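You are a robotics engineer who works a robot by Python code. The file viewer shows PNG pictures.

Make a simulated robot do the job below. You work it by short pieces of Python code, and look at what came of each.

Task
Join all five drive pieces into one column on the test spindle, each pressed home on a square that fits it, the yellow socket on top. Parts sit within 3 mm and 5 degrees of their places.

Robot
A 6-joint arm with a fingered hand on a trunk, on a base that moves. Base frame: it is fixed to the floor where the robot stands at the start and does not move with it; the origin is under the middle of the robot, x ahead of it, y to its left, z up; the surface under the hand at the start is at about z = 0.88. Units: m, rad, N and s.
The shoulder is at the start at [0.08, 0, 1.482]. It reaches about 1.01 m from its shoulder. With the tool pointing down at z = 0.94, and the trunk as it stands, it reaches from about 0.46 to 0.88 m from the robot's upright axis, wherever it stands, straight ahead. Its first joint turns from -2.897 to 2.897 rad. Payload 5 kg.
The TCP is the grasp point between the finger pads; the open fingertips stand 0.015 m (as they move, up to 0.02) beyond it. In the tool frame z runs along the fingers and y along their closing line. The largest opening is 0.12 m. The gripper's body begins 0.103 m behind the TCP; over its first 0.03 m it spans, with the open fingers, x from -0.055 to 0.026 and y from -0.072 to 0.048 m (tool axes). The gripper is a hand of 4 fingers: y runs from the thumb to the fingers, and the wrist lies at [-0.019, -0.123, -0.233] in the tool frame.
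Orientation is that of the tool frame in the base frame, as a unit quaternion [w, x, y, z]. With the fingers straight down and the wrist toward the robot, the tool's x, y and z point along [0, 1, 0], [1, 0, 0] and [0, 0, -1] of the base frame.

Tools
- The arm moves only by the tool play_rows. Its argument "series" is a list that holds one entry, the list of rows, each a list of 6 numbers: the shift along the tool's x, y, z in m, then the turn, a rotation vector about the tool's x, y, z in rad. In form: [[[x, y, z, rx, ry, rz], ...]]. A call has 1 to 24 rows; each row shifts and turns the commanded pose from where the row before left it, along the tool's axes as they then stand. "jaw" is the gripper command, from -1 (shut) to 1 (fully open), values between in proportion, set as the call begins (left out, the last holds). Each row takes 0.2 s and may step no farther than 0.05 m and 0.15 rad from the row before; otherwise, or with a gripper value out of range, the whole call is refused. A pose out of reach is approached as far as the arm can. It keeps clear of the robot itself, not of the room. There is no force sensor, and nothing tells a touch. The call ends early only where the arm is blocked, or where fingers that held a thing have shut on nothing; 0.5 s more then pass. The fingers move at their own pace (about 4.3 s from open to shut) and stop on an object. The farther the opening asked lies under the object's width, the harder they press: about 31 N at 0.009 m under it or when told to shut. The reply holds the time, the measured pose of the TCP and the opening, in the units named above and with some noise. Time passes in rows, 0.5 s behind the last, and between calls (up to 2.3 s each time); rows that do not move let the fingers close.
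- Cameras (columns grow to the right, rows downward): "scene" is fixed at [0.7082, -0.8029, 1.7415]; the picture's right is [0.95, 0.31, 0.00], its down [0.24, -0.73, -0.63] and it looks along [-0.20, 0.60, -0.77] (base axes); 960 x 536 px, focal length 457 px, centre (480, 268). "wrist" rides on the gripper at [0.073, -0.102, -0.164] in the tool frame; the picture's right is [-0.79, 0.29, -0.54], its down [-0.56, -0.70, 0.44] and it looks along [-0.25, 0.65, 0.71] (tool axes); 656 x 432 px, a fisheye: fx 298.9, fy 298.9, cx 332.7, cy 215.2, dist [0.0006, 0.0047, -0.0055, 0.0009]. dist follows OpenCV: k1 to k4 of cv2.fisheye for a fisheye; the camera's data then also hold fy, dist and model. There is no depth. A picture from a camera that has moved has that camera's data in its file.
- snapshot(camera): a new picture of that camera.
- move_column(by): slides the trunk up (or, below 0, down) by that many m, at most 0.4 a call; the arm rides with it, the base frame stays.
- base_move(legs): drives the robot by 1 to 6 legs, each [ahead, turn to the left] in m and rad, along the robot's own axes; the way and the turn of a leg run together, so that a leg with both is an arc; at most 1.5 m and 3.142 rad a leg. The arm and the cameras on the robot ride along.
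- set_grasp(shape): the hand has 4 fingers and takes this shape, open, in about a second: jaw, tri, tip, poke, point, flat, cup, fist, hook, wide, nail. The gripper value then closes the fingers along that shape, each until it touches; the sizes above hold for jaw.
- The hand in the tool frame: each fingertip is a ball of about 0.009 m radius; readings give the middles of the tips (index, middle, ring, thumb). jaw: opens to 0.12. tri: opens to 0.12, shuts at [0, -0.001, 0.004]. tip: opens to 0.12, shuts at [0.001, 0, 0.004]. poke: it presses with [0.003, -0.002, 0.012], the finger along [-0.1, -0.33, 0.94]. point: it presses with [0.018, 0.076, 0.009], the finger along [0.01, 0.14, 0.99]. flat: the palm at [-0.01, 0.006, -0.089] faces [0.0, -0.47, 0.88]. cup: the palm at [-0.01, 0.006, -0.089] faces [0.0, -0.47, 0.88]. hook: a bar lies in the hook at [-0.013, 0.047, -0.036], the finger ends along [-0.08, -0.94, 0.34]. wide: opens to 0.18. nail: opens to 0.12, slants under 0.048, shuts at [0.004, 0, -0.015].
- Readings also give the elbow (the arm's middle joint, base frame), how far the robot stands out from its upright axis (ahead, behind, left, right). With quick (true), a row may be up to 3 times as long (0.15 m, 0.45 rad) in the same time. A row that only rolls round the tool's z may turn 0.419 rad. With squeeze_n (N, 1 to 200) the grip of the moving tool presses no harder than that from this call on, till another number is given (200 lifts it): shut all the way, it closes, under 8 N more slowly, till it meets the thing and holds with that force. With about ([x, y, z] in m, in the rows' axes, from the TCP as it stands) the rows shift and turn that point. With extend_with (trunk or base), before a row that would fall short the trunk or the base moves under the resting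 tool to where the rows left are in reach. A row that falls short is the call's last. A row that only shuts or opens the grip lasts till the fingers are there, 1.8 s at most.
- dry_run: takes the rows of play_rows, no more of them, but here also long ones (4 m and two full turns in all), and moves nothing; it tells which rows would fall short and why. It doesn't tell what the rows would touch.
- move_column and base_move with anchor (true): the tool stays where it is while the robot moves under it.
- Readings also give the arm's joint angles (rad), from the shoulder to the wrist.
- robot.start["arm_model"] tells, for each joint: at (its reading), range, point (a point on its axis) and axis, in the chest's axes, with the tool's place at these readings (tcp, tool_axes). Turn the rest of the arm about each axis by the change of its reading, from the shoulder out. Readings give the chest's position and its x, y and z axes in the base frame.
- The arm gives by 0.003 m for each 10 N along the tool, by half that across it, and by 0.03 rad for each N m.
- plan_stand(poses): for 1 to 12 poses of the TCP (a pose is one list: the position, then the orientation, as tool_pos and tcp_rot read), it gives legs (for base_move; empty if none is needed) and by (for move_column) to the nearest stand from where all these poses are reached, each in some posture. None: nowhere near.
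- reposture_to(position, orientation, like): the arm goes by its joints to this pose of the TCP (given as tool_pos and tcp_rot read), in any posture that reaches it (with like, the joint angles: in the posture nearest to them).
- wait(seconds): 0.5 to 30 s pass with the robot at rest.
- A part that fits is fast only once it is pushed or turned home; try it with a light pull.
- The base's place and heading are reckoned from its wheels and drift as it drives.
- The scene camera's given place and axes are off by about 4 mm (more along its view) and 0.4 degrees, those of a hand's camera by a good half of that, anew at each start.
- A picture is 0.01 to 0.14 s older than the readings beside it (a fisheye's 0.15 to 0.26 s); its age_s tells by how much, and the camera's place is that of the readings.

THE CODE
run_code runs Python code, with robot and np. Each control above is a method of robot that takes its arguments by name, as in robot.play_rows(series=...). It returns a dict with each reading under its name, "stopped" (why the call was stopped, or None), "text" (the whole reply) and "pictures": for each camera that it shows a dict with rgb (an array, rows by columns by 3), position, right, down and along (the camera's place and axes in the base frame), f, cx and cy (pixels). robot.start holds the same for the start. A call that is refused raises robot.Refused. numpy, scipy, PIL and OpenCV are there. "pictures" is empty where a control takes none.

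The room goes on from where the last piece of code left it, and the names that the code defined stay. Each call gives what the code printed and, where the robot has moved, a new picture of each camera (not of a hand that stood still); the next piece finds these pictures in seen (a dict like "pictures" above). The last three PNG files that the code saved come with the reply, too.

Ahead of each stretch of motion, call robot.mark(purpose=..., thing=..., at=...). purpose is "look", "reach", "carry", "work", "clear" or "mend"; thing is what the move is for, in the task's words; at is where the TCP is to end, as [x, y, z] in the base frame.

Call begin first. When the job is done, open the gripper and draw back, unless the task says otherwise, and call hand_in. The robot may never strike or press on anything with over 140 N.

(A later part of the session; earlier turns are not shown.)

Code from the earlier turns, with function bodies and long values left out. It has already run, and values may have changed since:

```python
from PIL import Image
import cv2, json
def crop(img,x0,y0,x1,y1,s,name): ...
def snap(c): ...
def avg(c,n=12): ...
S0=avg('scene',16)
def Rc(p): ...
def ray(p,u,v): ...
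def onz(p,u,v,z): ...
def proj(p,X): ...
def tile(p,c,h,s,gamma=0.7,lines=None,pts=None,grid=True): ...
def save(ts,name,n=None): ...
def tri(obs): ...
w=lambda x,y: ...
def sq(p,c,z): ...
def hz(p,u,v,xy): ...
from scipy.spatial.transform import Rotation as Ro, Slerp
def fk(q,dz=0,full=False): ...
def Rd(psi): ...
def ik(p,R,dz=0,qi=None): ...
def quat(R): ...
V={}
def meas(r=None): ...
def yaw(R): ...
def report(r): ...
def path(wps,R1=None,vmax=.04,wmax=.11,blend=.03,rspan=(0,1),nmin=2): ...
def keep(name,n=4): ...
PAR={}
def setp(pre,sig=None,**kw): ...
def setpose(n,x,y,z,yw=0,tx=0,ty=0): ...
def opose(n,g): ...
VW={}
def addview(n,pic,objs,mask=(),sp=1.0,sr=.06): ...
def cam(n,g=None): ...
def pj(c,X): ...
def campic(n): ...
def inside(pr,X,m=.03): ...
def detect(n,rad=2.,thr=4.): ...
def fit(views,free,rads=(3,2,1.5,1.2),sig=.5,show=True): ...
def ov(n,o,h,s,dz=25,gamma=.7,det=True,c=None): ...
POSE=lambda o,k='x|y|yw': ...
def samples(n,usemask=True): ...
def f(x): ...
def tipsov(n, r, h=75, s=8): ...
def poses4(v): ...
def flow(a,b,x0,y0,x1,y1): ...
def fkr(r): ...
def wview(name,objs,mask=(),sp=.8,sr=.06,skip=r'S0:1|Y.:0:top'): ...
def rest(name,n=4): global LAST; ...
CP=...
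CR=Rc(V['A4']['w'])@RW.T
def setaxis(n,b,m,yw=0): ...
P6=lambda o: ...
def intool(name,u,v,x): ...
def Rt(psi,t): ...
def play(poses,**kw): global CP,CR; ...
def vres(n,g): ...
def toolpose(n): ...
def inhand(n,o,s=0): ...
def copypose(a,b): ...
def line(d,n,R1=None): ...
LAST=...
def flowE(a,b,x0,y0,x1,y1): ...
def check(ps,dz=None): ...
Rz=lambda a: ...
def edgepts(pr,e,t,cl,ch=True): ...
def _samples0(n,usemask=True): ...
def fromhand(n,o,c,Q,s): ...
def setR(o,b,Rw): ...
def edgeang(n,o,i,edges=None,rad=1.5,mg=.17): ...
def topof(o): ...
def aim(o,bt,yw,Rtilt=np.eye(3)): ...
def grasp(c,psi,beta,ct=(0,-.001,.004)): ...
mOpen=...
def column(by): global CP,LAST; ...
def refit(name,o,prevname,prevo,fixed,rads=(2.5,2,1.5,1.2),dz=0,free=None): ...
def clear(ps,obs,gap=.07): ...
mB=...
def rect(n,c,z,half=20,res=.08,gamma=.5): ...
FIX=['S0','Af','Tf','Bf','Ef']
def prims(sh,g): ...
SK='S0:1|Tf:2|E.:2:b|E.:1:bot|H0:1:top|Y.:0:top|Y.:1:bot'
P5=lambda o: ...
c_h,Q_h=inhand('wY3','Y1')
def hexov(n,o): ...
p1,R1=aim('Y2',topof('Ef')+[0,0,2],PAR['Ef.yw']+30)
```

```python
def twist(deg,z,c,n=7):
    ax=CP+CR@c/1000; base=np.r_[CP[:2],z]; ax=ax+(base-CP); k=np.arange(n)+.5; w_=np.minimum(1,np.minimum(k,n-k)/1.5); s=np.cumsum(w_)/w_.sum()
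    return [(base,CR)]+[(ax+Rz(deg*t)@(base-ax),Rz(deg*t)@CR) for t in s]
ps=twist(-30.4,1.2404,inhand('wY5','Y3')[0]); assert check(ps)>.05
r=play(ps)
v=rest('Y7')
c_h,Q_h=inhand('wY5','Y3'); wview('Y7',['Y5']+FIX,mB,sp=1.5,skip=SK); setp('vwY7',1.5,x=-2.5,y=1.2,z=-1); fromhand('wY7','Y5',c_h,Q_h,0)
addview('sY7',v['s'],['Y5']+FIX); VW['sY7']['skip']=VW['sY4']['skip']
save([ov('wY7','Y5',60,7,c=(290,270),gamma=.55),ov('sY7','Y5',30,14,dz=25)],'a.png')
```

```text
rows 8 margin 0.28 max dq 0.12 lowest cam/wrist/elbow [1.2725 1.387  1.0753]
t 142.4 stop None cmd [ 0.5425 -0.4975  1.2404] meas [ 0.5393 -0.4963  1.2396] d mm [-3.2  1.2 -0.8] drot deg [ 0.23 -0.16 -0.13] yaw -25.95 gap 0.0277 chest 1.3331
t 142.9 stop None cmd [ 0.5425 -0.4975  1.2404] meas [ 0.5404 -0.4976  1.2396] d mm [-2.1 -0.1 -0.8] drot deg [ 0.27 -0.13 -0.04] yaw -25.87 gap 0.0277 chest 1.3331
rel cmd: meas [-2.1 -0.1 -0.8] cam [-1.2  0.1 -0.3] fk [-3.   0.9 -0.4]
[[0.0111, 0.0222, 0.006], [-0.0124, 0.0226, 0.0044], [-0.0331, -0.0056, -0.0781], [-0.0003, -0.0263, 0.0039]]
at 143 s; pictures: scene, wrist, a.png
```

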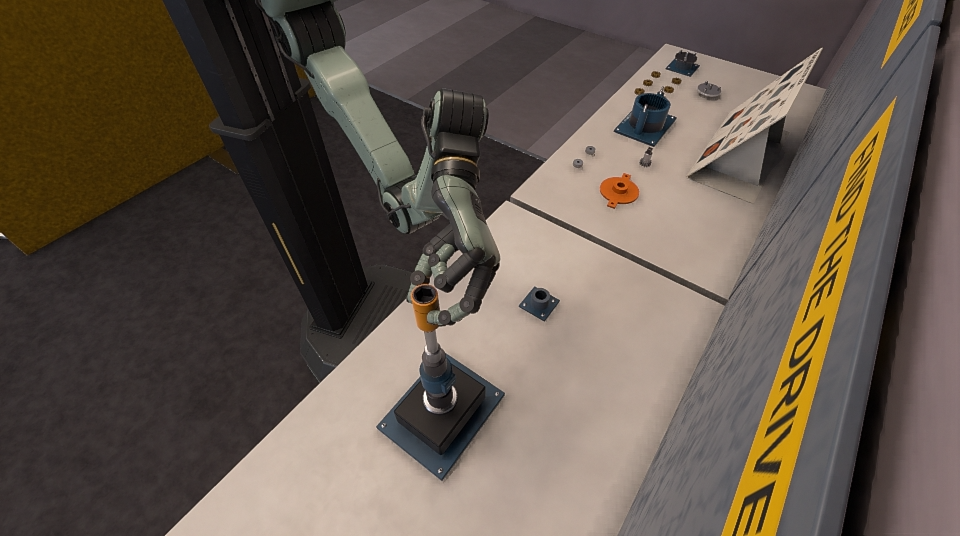

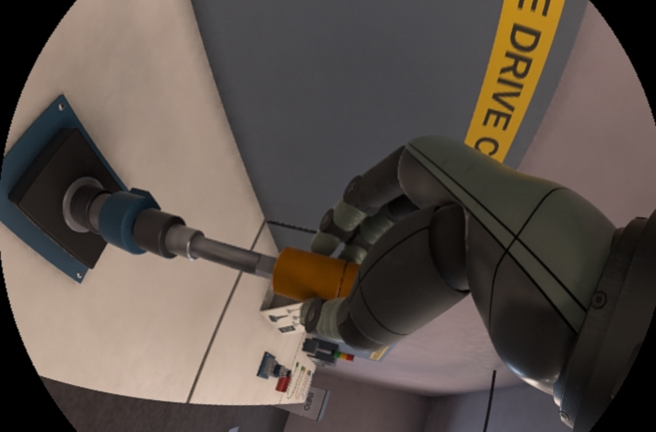

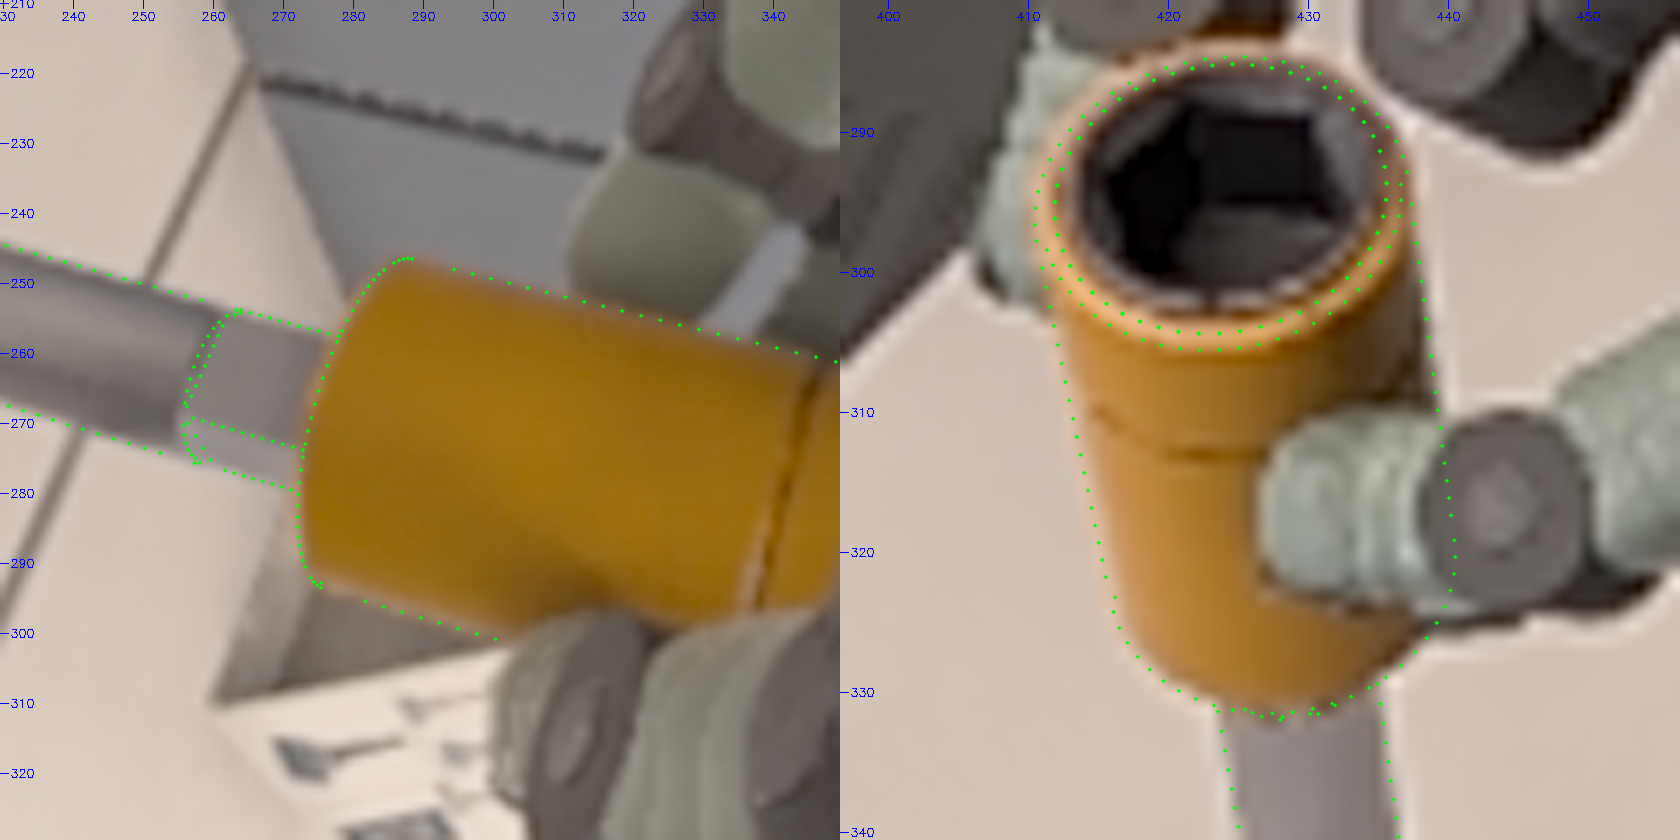

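```python
VW['sY7']['mask']=[np.array([(425,312),(430,307),(455,305),(455,328),(436,327),(425,323)],np.float32)]
fit(['wY7','sY7'],[P5('Y5'),r'vwY7\..'],rads=(2,1.5,1.2))
p1,R1=aim('Y5',topof('Ef')+[0,0,1.3],PAR['Ef.yw']); print(inhand('wY7','Y5')[0])
d=(topof('Ef')+[0,0,1.3]-opose('Y5',PAR.__getitem__)[0])/1000
if np.hypot(d[0],d[1])<.0012:
    p1=CP+d
    r=play([(p1,CR)]+[(p1-[0,0,.0012*k],CR) for k in(1,2,3)])
    v=rest('Y8')
    refit('Y8','Y6','Y7','Y5',FIX,free=P5('Y6'))
    aim('Y6',topof('Ef'),PAR['Ef.yw']); print(inhand('wY8','Y6')[0])
    save([ov('wY8','Y6',60,7,c=(290,270),gamma=.55),ov('sY8','Y6',30,14,dz=25)],'a.png')
```

```text
{'wY7': (823, 0.2), 'sY7': (458, 0.2)}
  vwY7 x=-2.42(0.19) y=1.52(0.28) z=-0.90(0.15) a=0.01(0.04) b=0.07(0.02) c=-0.01(0.05)
  Y5 x=536.94(0.11) y=-499.58(0.24) z=324.80(0.11) tx=0.07(0.27) ty=0.04(0.17)
shift mm [-0.48 -0.5  -0.84] turn deg [-0.07 -0.04  0.13]
[26.0144 -1.3911 23.5904]
t 144.0 stop None cmd [ 0.542 -0.498  1.236] meas [ 0.539  -0.4991  1.238 ] d mm [-3.  -1.1  2. ] drot deg [ 0.12 -0.28  0.13] yaw -25.69 gap 0.0277 chest 1.3332
t 144.5 stop None cmd [ 0.542 -0.498  1.236] meas [ 0.539  -0.4992  1.2381] d mm [-3.  -1.2  2.1] drot deg [ 0.12 -0.28  0.13] yaw -25.69 gap 0.0278 chest 1.3332
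rel cmd: meas [-3.  -1.2  2.1] cam [-1.9 -1.2  2.6] fk [-3.1  0.2  1.2]
[[0.0103, 0.0227, 0.0055], [-0.0111, 0.0223, 0.0054], [-0.0331, -0.0056, -0.0781], [-0.0005, -0.0246, 0.0026]]
{'sY8': (455, 0.2), 'wY8': (831, 0.22)}
  vwY8 x=-2.74(0.19) y=0.76(0.26) z=1.42(0.14) a=0.04(0.04) b=0.08(0.02) c=-0.01(0.05)
  Y6 x=535.93(0.11) y=-499.94(0.22) z=323.04(0.12) tx=1.31(0.26) ty=1.29(0.17)
shift mm [ 0.54 -0.14 -0.38] turn deg [-1.31 -1.29  0.05]
[26.0667 -2.0883 22.6704]
at 144 s; pictures: scene, wrist, a.png
```

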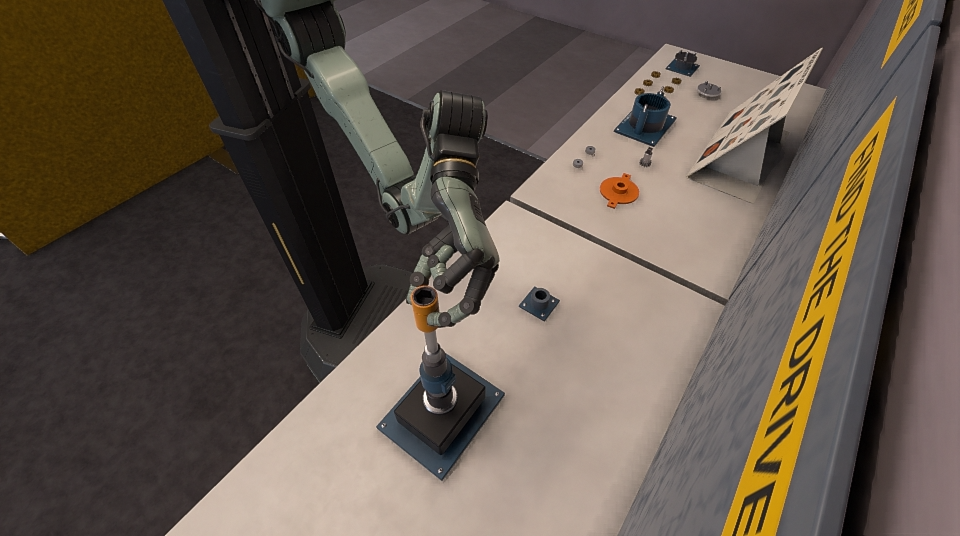

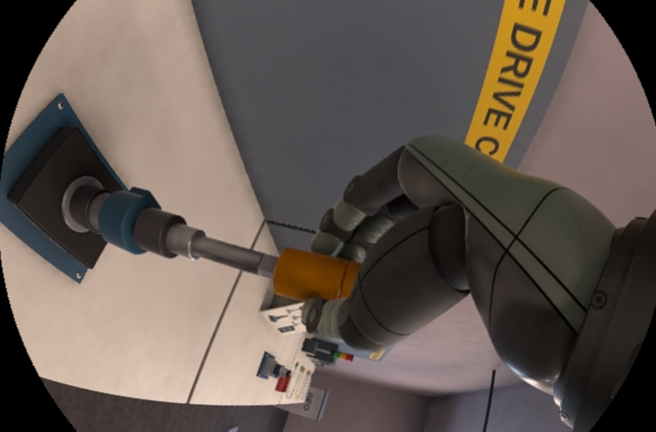

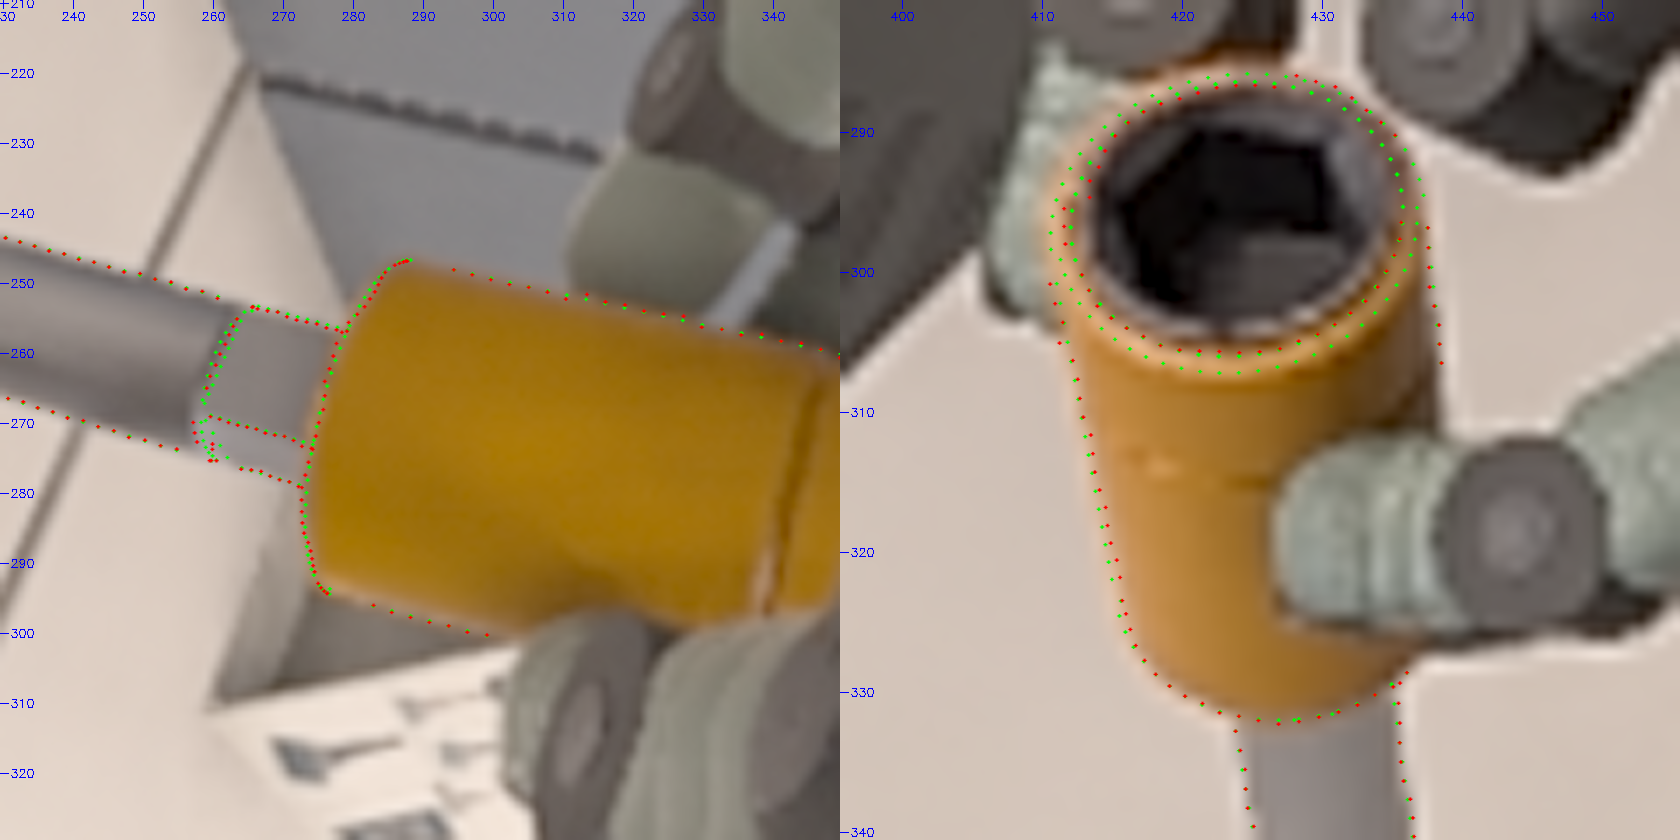

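```python
ps=twist(-30,1.2403,inhand('wY7','Y5')[0]); assert check(ps)>.05
r=play(ps)
v=rest('Y9')
c_h,Q_h=inhand('wY7','Y5'); wview('Y9',['Y7']+FIX,mB,sp=1.5,skip=SK); setp('vwY9',1.5,x=-2.5,y=1.2,z=-1); fromhand('wY9','Y7',c_h,Q_h,0)
addview('sY9',v['s'],['Y7']+FIX); VW['sY9']['skip']=VW['sY4']['skip']
save([ov('wY9','Y7',60,7,c=(290,270),gamma=.55),ov('sY9','Y7',30,14,dz=25)],'a.png')
```

```text
rows 8 margin 0.25 max dq 0.09 lowest cam/wrist/elbow [1.2724 1.3869 1.096 ]
t 146.3 stop None cmd [ 0.5435 -0.5001  1.2403] meas [ 0.5412 -0.4996  1.2389] d mm [-2.3  0.5 -1.4] drot deg [ 0.02  0.11 -0.19] yaw -56.01 gap 0.0287 chest 1.3332
t 146.8 stop None cmd [ 0.5435 -0.5001  1.2403] meas [ 0.5412 -0.4997  1.2392] d mm [-2.3  0.4 -1.1] drot deg [0.05 0.01 0.07] yaw -55.75 gap 0.0297 chest 1.3331
rel cmd: meas [-2.3  0.4 -1.1] cam [-2.3 -0.5  0.3] fk [-2.9  0.8  0.4]
[[0.011, 0.0226, 0.0035], [-0.0112, 0.0218, 0.0052], [-0.0331, -0.0056, -0.0781], [0.0004, -0.0258, 0.0029]]
at 147 s; pictures: scene, wrist, a.png
```

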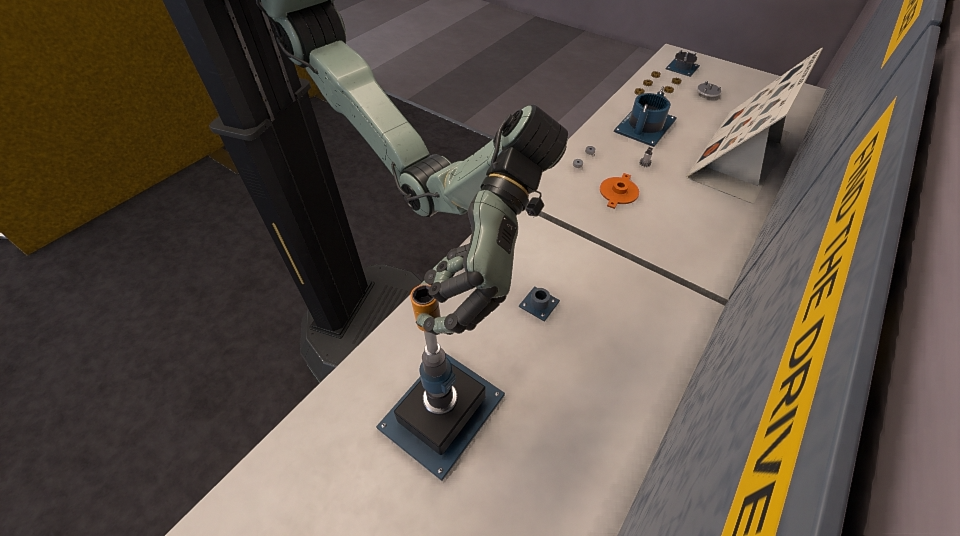

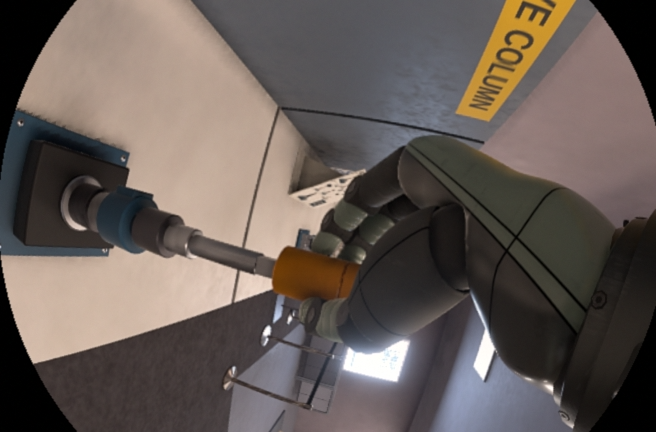

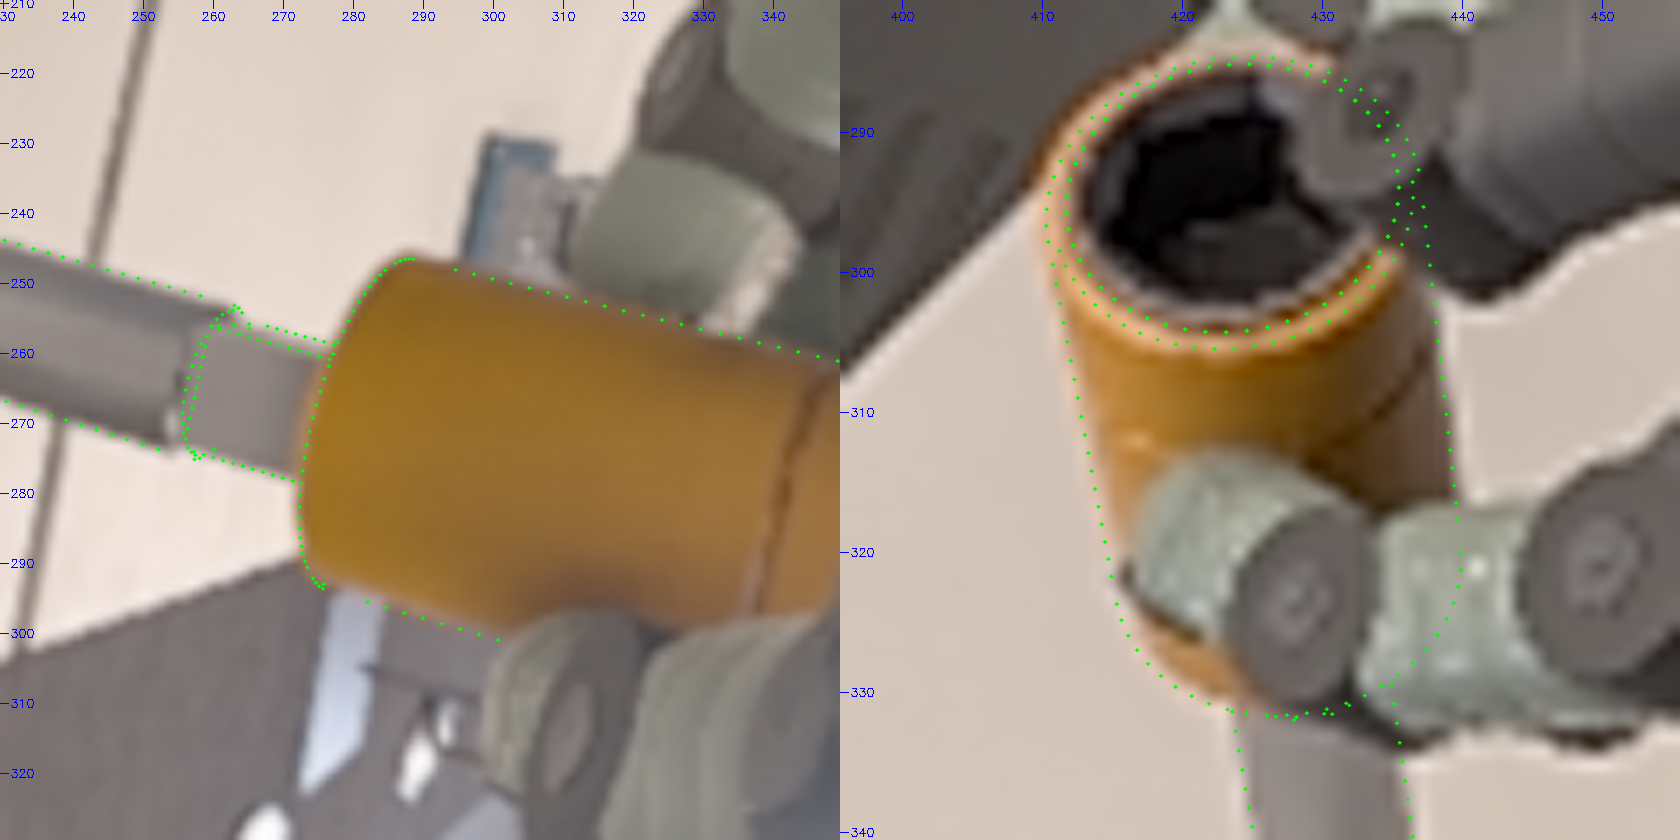

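```python
VW['sY9']['mask']=[np.array(m,np.float32) for m in([(413,321),(420,311),(455,312),(455,336),(423,336),(421,328)],[(427,290),(430,280),(450,280),(450,304),(436,302)])]
fit(['wY9','sY9'],[P5('Y7'),r'vwY9\..'],rads=(2,1.5,1.2))
p1,R1=aim('Y7',topof('Ef')+[0,0,1.3],PAR['Ef.yw']-30); print(inhand('wY9','Y7')[0])
d=(topof('Ef')+[0,0,1.3]-opose('Y7',PAR.__getitem__)[0])/1000
if np.hypot(d[0],d[1])<.0012:
    p1=CP+d*[.8,.8,1]
    r=play([(p1,CR)]+[(p1-[0,0,.0012*k],CR) for k in(1,2,3)])
    v=rest('Y10')
    refit('Y10','Y8','Y9','Y7',FIX,free=P5('Y8'))
    aim('Y8',topof('Ef'),PAR['Ef.yw']-30); print(inhand('wY10','Y8')[0])
    save([ov('wY10','Y8',60,7,c=(290,270),gamma=.55),ov('sY10','Y8',30,14,dz=25)],'a.png')
```

```text
{'wY9': (832, 0.2), 'sY9': (421, 0.2)}
  vwY9 x=-2.68(0.21) y=0.48(0.26) z=-0.57(0.15) a=0.06(0.04) b=-0.02(0.02) c=-0.02(0.05)
  Y7 x=537.38(0.14) y=-499.93(0.23) z=324.92(0.12) tx=0.86(0.27) ty=-0.54(0.22)
shift mm [-0.92 -0.15 -0.96] turn deg [-0.86  0.54  0.1 ]
[26.9763 -1.7956 22.1414]
t 147.7 stop None cmd [ 0.5428 -0.5002  1.2357] meas [ 0.5401 -0.5007  1.2355] d mm [-2.7 -0.5 -0.2] drot deg [-0.05 -0.02  0.12] yaw -55.70 gap 0.0296 chest 1.3331
t 148.2 stop None cmd [ 0.5428 -0.5002  1.2357] meas [ 0.5401 -0.5007  1.2354] d mm [-2.7 -0.5 -0.3] drot deg [-0.05 -0.02  0.12] yaw -55.70 gap 0.0296 chest 1.3331
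rel cmd: meas [-2.7 -0.5 -0.3] cam [-1.6 -0.4  0.4] fk [-3.4  0.3  0. ]
[[0.0108, 0.0225, 0.0034], [-0.0112, 0.0218, 0.0052], [-0.0331, -0.0056, -0.0781], [-0.001, -0.0263, 0.0034]]
{'sY10': (421, 0.2), 'wY10': (824, 0.2)}
  vwY10 x=-2.80(0.21) y=0.37(0.25) z=-0.37(0.15) a=0.04(0.04) b=0.03(0.02) c=-0.00(0.05)
  Y8 x=536.26(0.16) y=-499.80(0.26) z=321.03(0.12) tx=1.17(0.30) ty=-0.11(0.24)
shift mm [ 0.21 -0.28  1.63] turn deg [-1.17  0.11  0.14]
[26.6371 -2.2764 22.015 ]
at 148 s; pictures: scene, wrist, a.png
```

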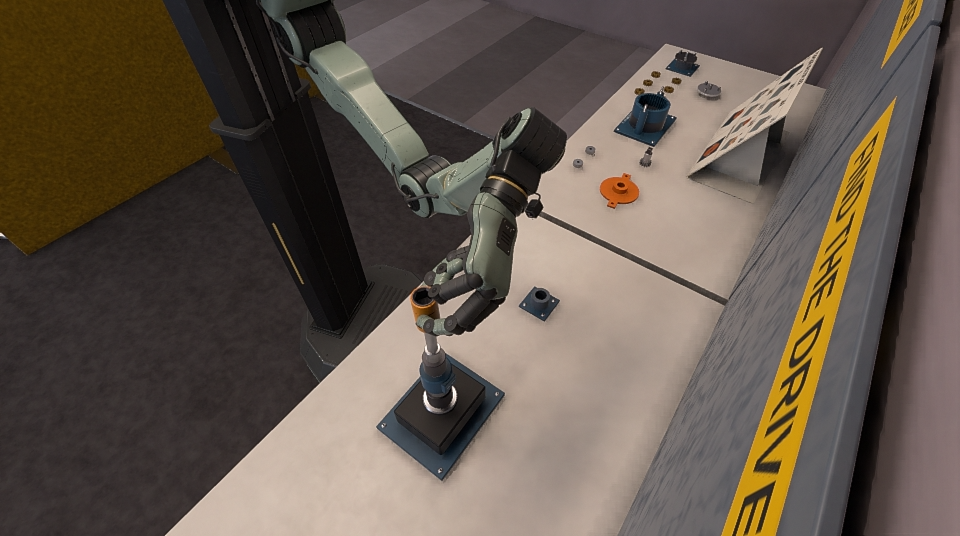

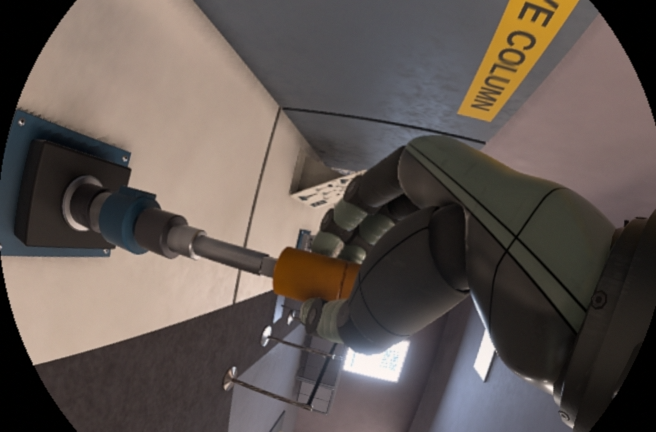

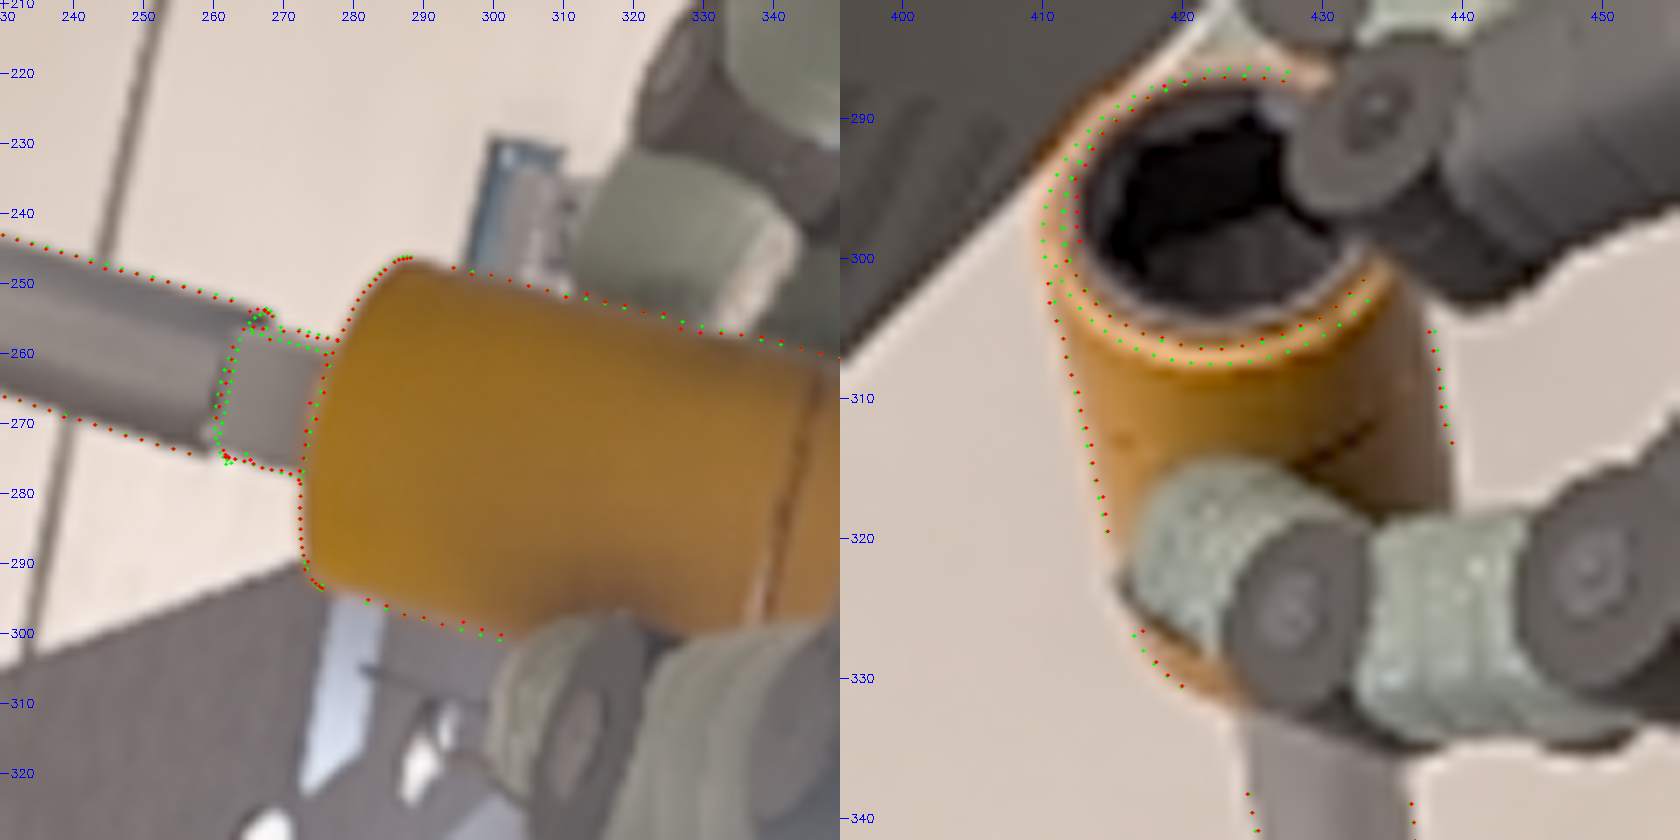

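```python
b=opose('Y8',PAR.__getitem__)[0]; dR=Ro.from_rotvec(np.radians([-.9,.1,0])).as_matrix(); piv=CP+CR@inhand('wY10','Y8')[0]/1000
p1=piv+dR@(CP-piv)+[.0001,-.0001,-.005]
r=play(line(p1-CP,3,dR@CR),squeeze_n=16)
v=rest('Y11')
refit('Y11','Y9','Y10','Y8',FIX,free=P5('Y9')); seat=PAR['Ef.z']+PAR['E.h']+.7; print('seat',seat)
ts=[ov('wY11','Y9',50,6,c=(290,270))]
if PAR['Y8.z']-PAR['Y9.z']>3.3:
    r=play(line([0,0,-(PAR['Y9.z']-seat+6.8)/1000],7),squeeze_n=26)
    v=rest('Y12')
    refit('Y12','Y10','Y11','Y9',FIX,dz=1,free=P5('Y10'))
    ts.append(ov('wY12','Y10',50,6,c=(290,270)))
    if PAR['Y10.z']-seat<1.:
        robot.mark(purpose='work',thing='yellow socket: light pull to check',at=[round(float(x),4) for x in CP+[0,0,.0098]])
        r=play(line([0,0,.0098],3),squeeze_n=20)
        v=rest('Y13')
        refit('Y13','Y11','Y12','Y10',FIX,dz=-2,free=P5('Y11'))
        ts.append(ov('wY13','Y11',50,6,c=(290,270)))
save(ts,'a.png')
```

```text
t 149.1 stop None cmd [ 0.5429 -0.4998  1.2307] meas [ 0.5409 -0.4997  1.23  ] d mm [-2.   0.1 -0.7] drot deg [ 0.44 -0.51  0.14] yaw -55.69 gap 0.0284 chest 1.3331
t 149.6 stop None cmd [ 0.5429 -0.4998  1.2307] meas [ 0.5409 -0.4997  1.23  ] d mm [-2.   0.1 -0.7] drot deg [ 0.44 -0.51  0.14] yaw -55.69 gap 0.0284 chest 1.3331
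rel cmd: meas [-2.   0.1 -0.7] cam [-1.  -0.7 -0.1] fk [-2.3  1.1  0.2]
[[0.0115, 0.0223, 0.0049], [-0.0112, 0.0218, 0.0052], [-0.0331, -0.0056, -0.0781], [-0.0008, -0.0251, 0.0028]]
{'sY11': (412, 0.2), 'wY11': (840, 0.21)}
  vwY11 x=-2.34(0.01) y=0.65(0.24) z=-0.24(0.15) a=0.08(0.03) b=0.05(0.02) c=-0.02(0.03)
  Y9 x=536.26(0.16) y=-499.38(0.25) z=315.92(0.12) tx=1.00(0.29) ty=0.66(0.23)
seat 308.91442321094684
t 151.4 stop None cmd [ 0.5429 -0.4998  1.2169] meas [ 0.5414 -0.4997  1.223 ] d mm [-1.5  0.1  6.1] drot deg [-0.2  -0.17  0.14] yaw -55.67 gap 0.0264 chest 1.333
t 151.9 stop None cmd [ 0.5429 -0.4998  1.2169] meas [ 0.5413 -0.4999  1.223 ] d mm [-1.6 -0.1  6.1] drot deg [-0.2  -0.17  0.14] yaw -55.67 gap 0.0264 chest 1.3329
rel cmd: meas [-1.6 -0.1  6.1] cam [-1.9 -0.   5. ] fk [-2.5  0.2  4.9]
[[0.011, 0.0222, 0.0042], [-0.011, 0.0211, 0.0053], [-0.0331, -0.0056, -0.0781], [-0.0008, -0.0251, 0.0028]]
{'sY12': (490, 0.2), 'wY12': (812, 0.2)}
  vwY12 x=-2.53(0.21) y=0.94(0.25) z=5.06(0.15) a=0.04(0.04) b=-0.02(0.02) c=-0.03(0.05)
  Y10 x=536.08(0.14) y=-499.59(0.24) z=308.14(0.12) tx=0.35(0.25) ty=0.47(0.19)
t 152.9 stop None cmd [ 0.5429 -0.4998  1.2267] meas [ 0.5402 -0.4994  1.2248] d mm [-2.7  0.4 -1.9] drot deg [0.54 0.22 0.23] yaw -55.58 gap 0.0259 chest 1.3321
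t 153.4 stop None cmd [ 0.5429 -0.4998  1.2267] meas [ 0.5401 -0.4997  1.2252] d mm [-2.8  0.1 -1.5] drot deg [0.44 0.19 0.29] yaw -55.53 gap 0.0257 chest 1.3323
rel cmd: meas [-2.8  0.1 -1.5] cam [-1.3 -0.7 -2.5] fk [-3.   1.  -2.6]
[[0.0123, 0.0222, 0.0053], [-0.011, 0.0211, 0.0053], [-0.0331, -0.0056, -0.0781], [0.0014, -0.0253, 0.0029]]
{'sY13': (477, 0.2), 'wY13': (811, 0.2)}
  vwY13 x=-2.61(0.21) y=0.53(0.25) z=-2.85(0.16) a=0.07(0.04) b=0.05(0.02) c=-0.01(0.05)
  Y11 x=536.16(0.16) y=-499.57(0.26) z=308.07(0.12) tx=0.57(0.27) ty=0.56(0.20)
at 153 s; pictures: scene, wrist, a.png
```

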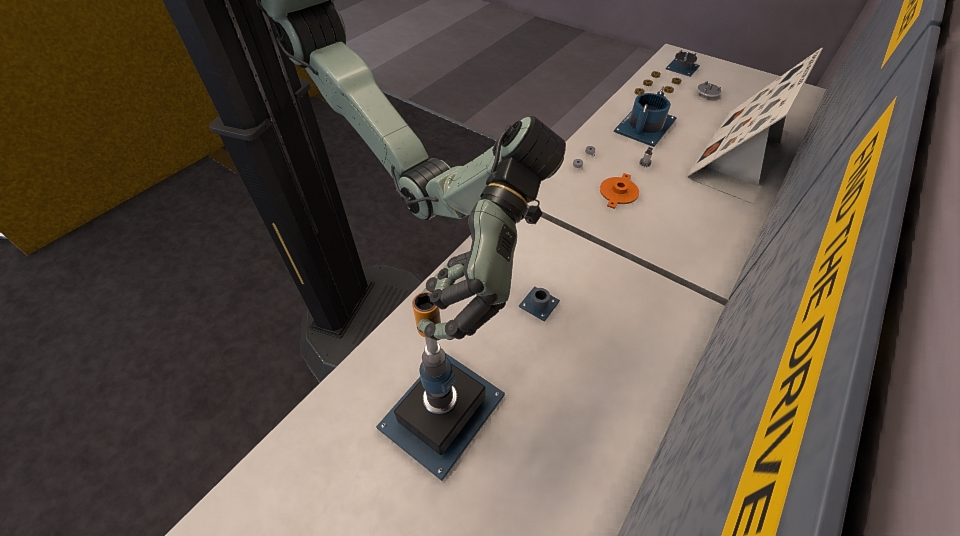

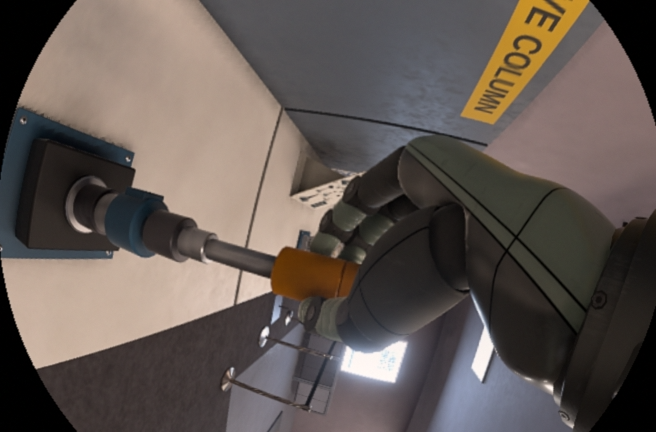

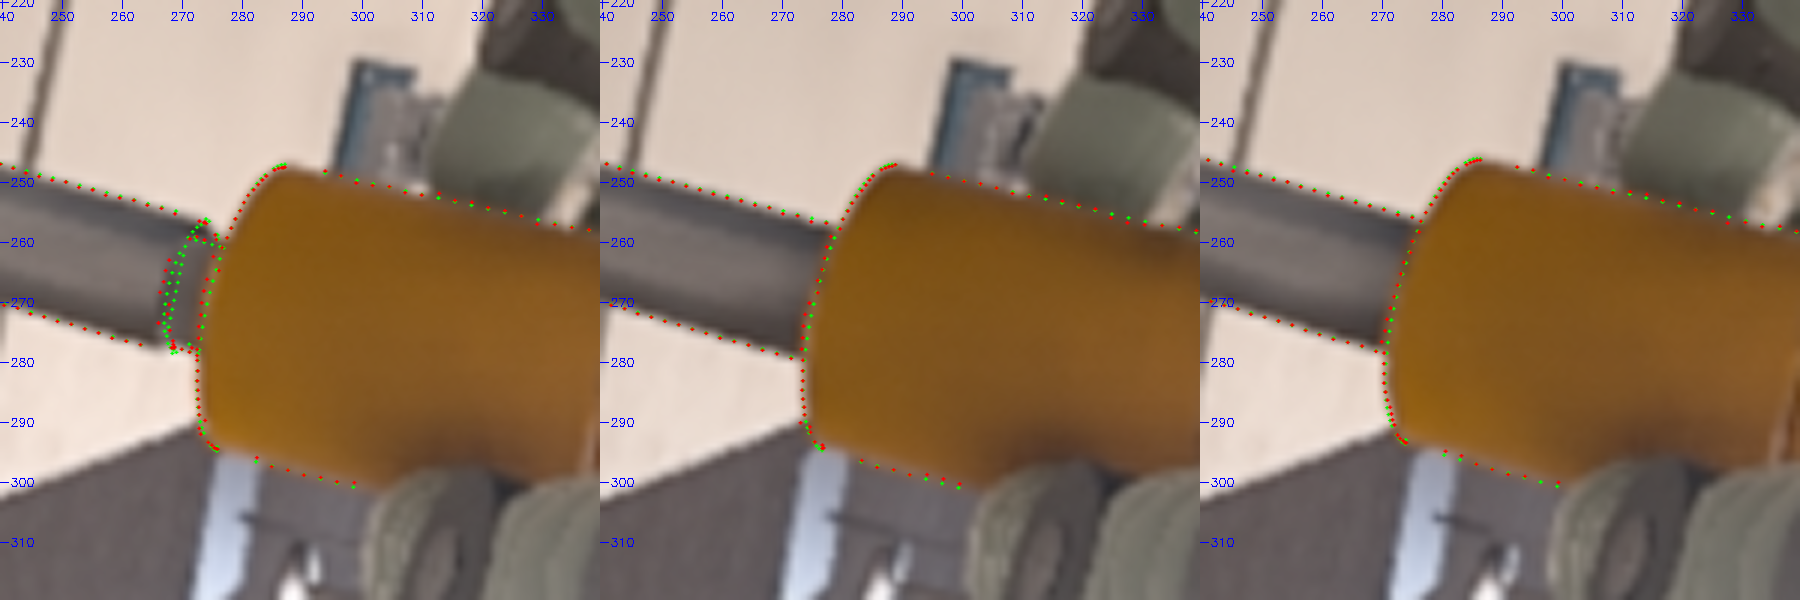

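```python
pe=CP+[.095,.095,.04]
robot.mark(purpose='clear',thing='yellow socket',at=[round(float(x),4) for x in pe])
r=play([(CP-[0,0,.0025],CR)]*4,jaw=.4)
assert LAST['finger_gap']>.045
ps=path([CP+[.042,.03,.018],pe],vmax=.025); assert check(ps)>.05
r=play(ps)
v=rest('F')
copypose('Y11','Yf'); COL=['S0','Af','Tf','Bf','Ef','Yf']
wview('F',COL,mOpen,sp=1.5,skip=SK); setp('vwF',1.5,x=-2.3,y=1,z=0)
addview('sF',v['s'],COL); VW['sF']['skip']=VW['sY4']['skip']
fit(['wF'],[r'vwF\..'],rads=(3,2,1.5),show=False)
print({o:round(PAR[o+'.z'],1) for o in COL})
fit(['wF','sF'],[r'vwF\..',POSE('[ATBEY]f','x|y|z')],rads=(1.5,1.2))
save([ov('sF','Bf',70,6,dz=20,det=False),tile(v['s'],(434,355),70,6)],'a.png')
dif=np.abs(v['s']['rgb']*S0['rgb'].mean()/v['s']['rgb'].mean()-S0['rgb']).mean(2); Image.fromarray(np.clip(dif*4,0,255).astype(np.uint8)).save('b.png')
crop(v['w']['rgb'],0,0,656,432,2,'c.png')
```

```text
t 154.6 stop None cmd [ 0.5429 -0.4998  1.2242] meas [ 0.541  -0.501   1.2248] d mm [-1.9 -1.2  0.6] drot deg [ 0.06  0.01 -0.03] yaw -55.84 gap 0.0496 chest 1.333
rows 9 margin 0.19 max dq 0.05 lowest cam/wrist/elbow [1.2547 1.3689 1.143 ]
t 156.8 stop None cmd [ 0.6379 -0.4048  1.2667] meas [ 0.6345 -0.4042  1.2665] d mm [-3.4  0.6 -0.2] drot deg [ 0.01 -0.01 -0.13] yaw -55.94 gap 0.0831 chest 1.3329
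t 157.3 stop None cmd [ 0.6379 -0.4048  1.2667] meas [ 0.6347 -0.4042  1.2663] d mm [-3.2  0.6 -0.4] drot deg [0.05 0.07 0.25] yaw -55.57 gap 0.0831 chest 1.3329
rel cmd: meas [-3.2  0.6 -0.4] cam [-2.6 -1.5  0.1] fk [-3.3  0.2 -0.5]
[[0.0117, 0.0512, 0.0051], [-0.0122, 0.0509, 0.0055], [-0.0341, -0.0083, -0.0661], [0.0004, -0.0518, 0.0031]]
{'S0': 0.0, 'Af': 71.8, 'Tf': 112.6, 'Bf': 188.5, 'Ef': 222.6, 'Yf': np.float64(308.1)}
{'wF': (696, 0.19), 'sF': (467, 0.2)}
  Af x=536.53(0.14) y=-500.57(0.15) z=71.84(0.27)
  Tf x=536.51(0.11) y=-500.43(0.12) z=112.27(0.22)
  Bf x=536.09(0.14) y=-500.51(0.17) z=188.47(0.25)
  Ef x=536.34(0.12) y=-500.18(0.17) z=222.92(0.27)
  Yf x=536.24(0.12) y=-499.39(0.17) z=308.72(0.27)
  vwF x=-2.39(0.39) y=1.14(0.38) z=-0.16(0.44) a=0.02(0.05) b=0.06(0.03) c=-0.03(0.05)
at 157 s; pictures: scene, wrist, a.png, b.png, c.png
```

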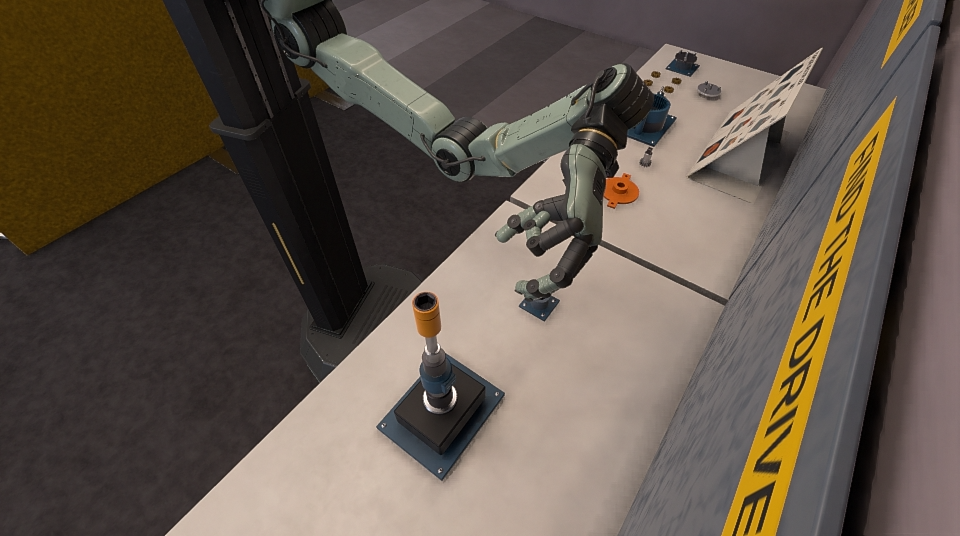

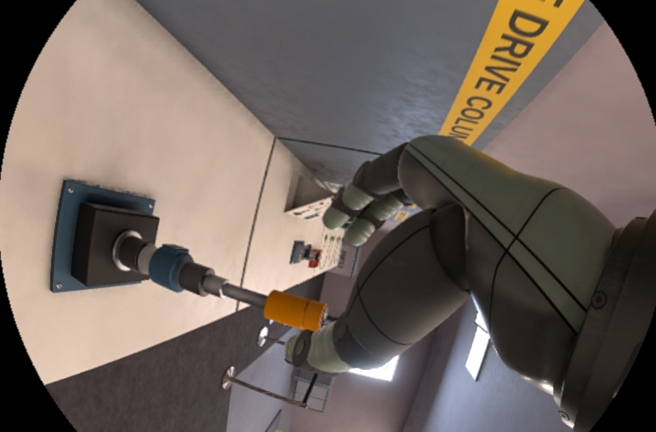

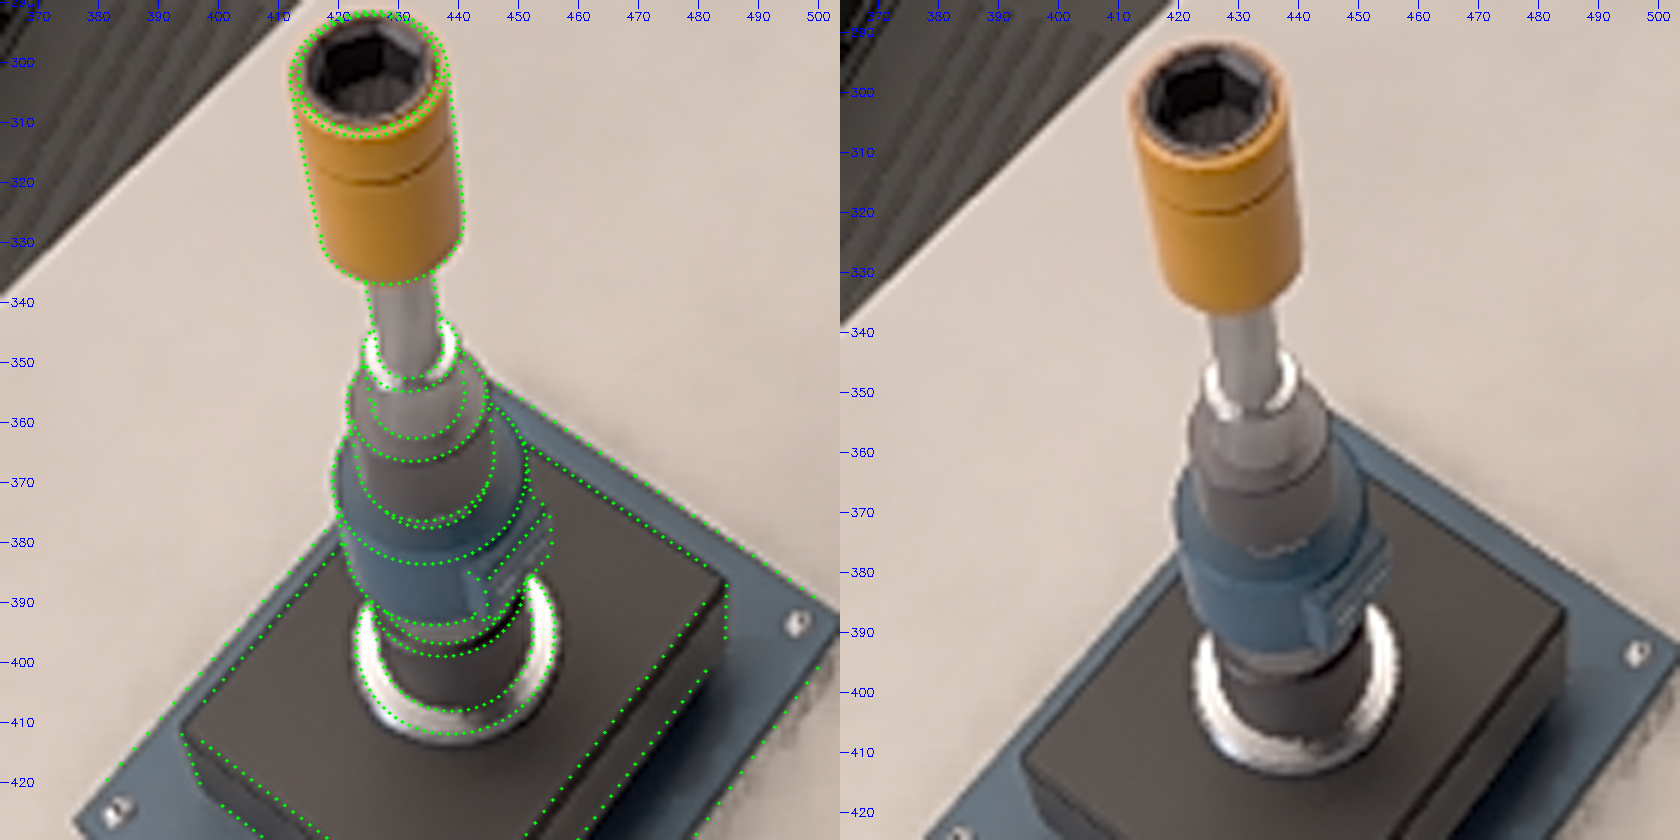

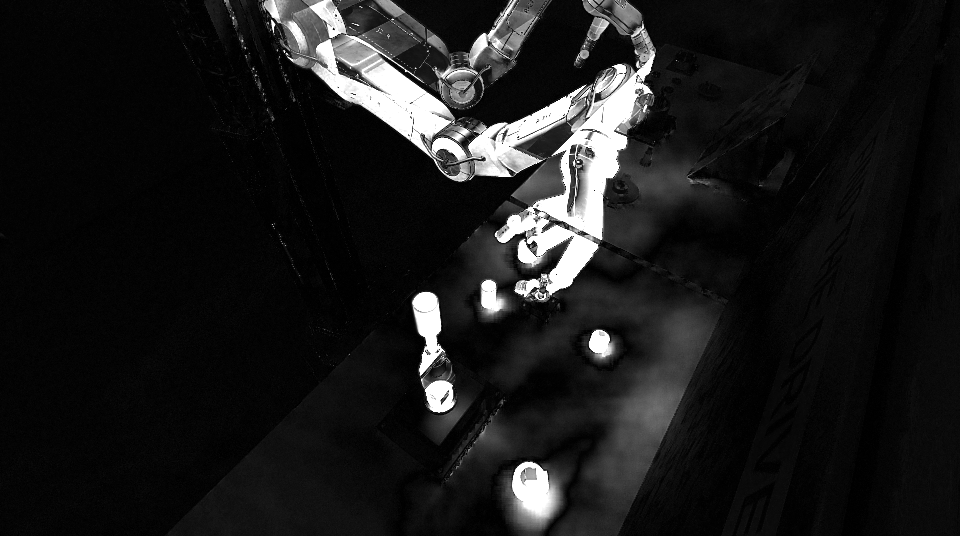

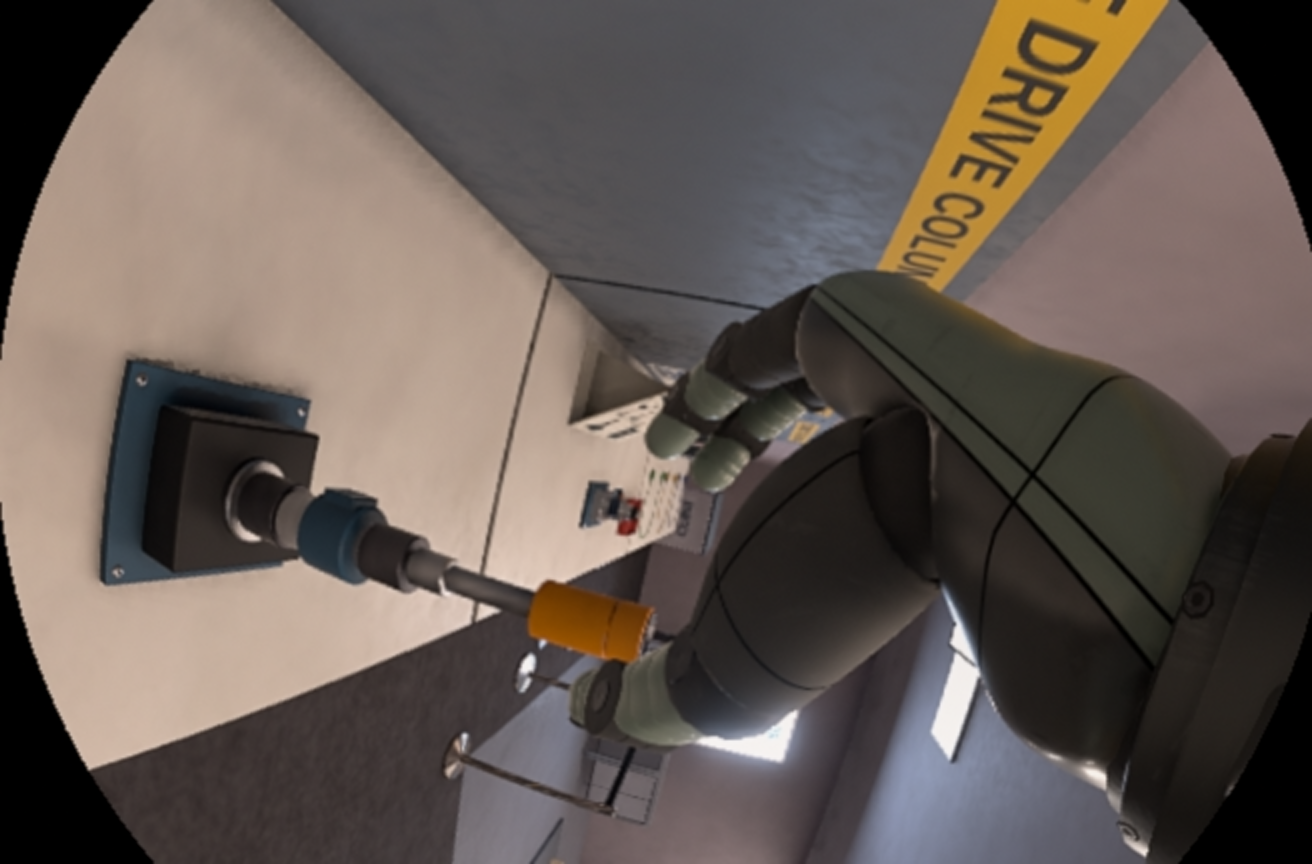

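Request:
hand_in()

```text
Handed in.
```

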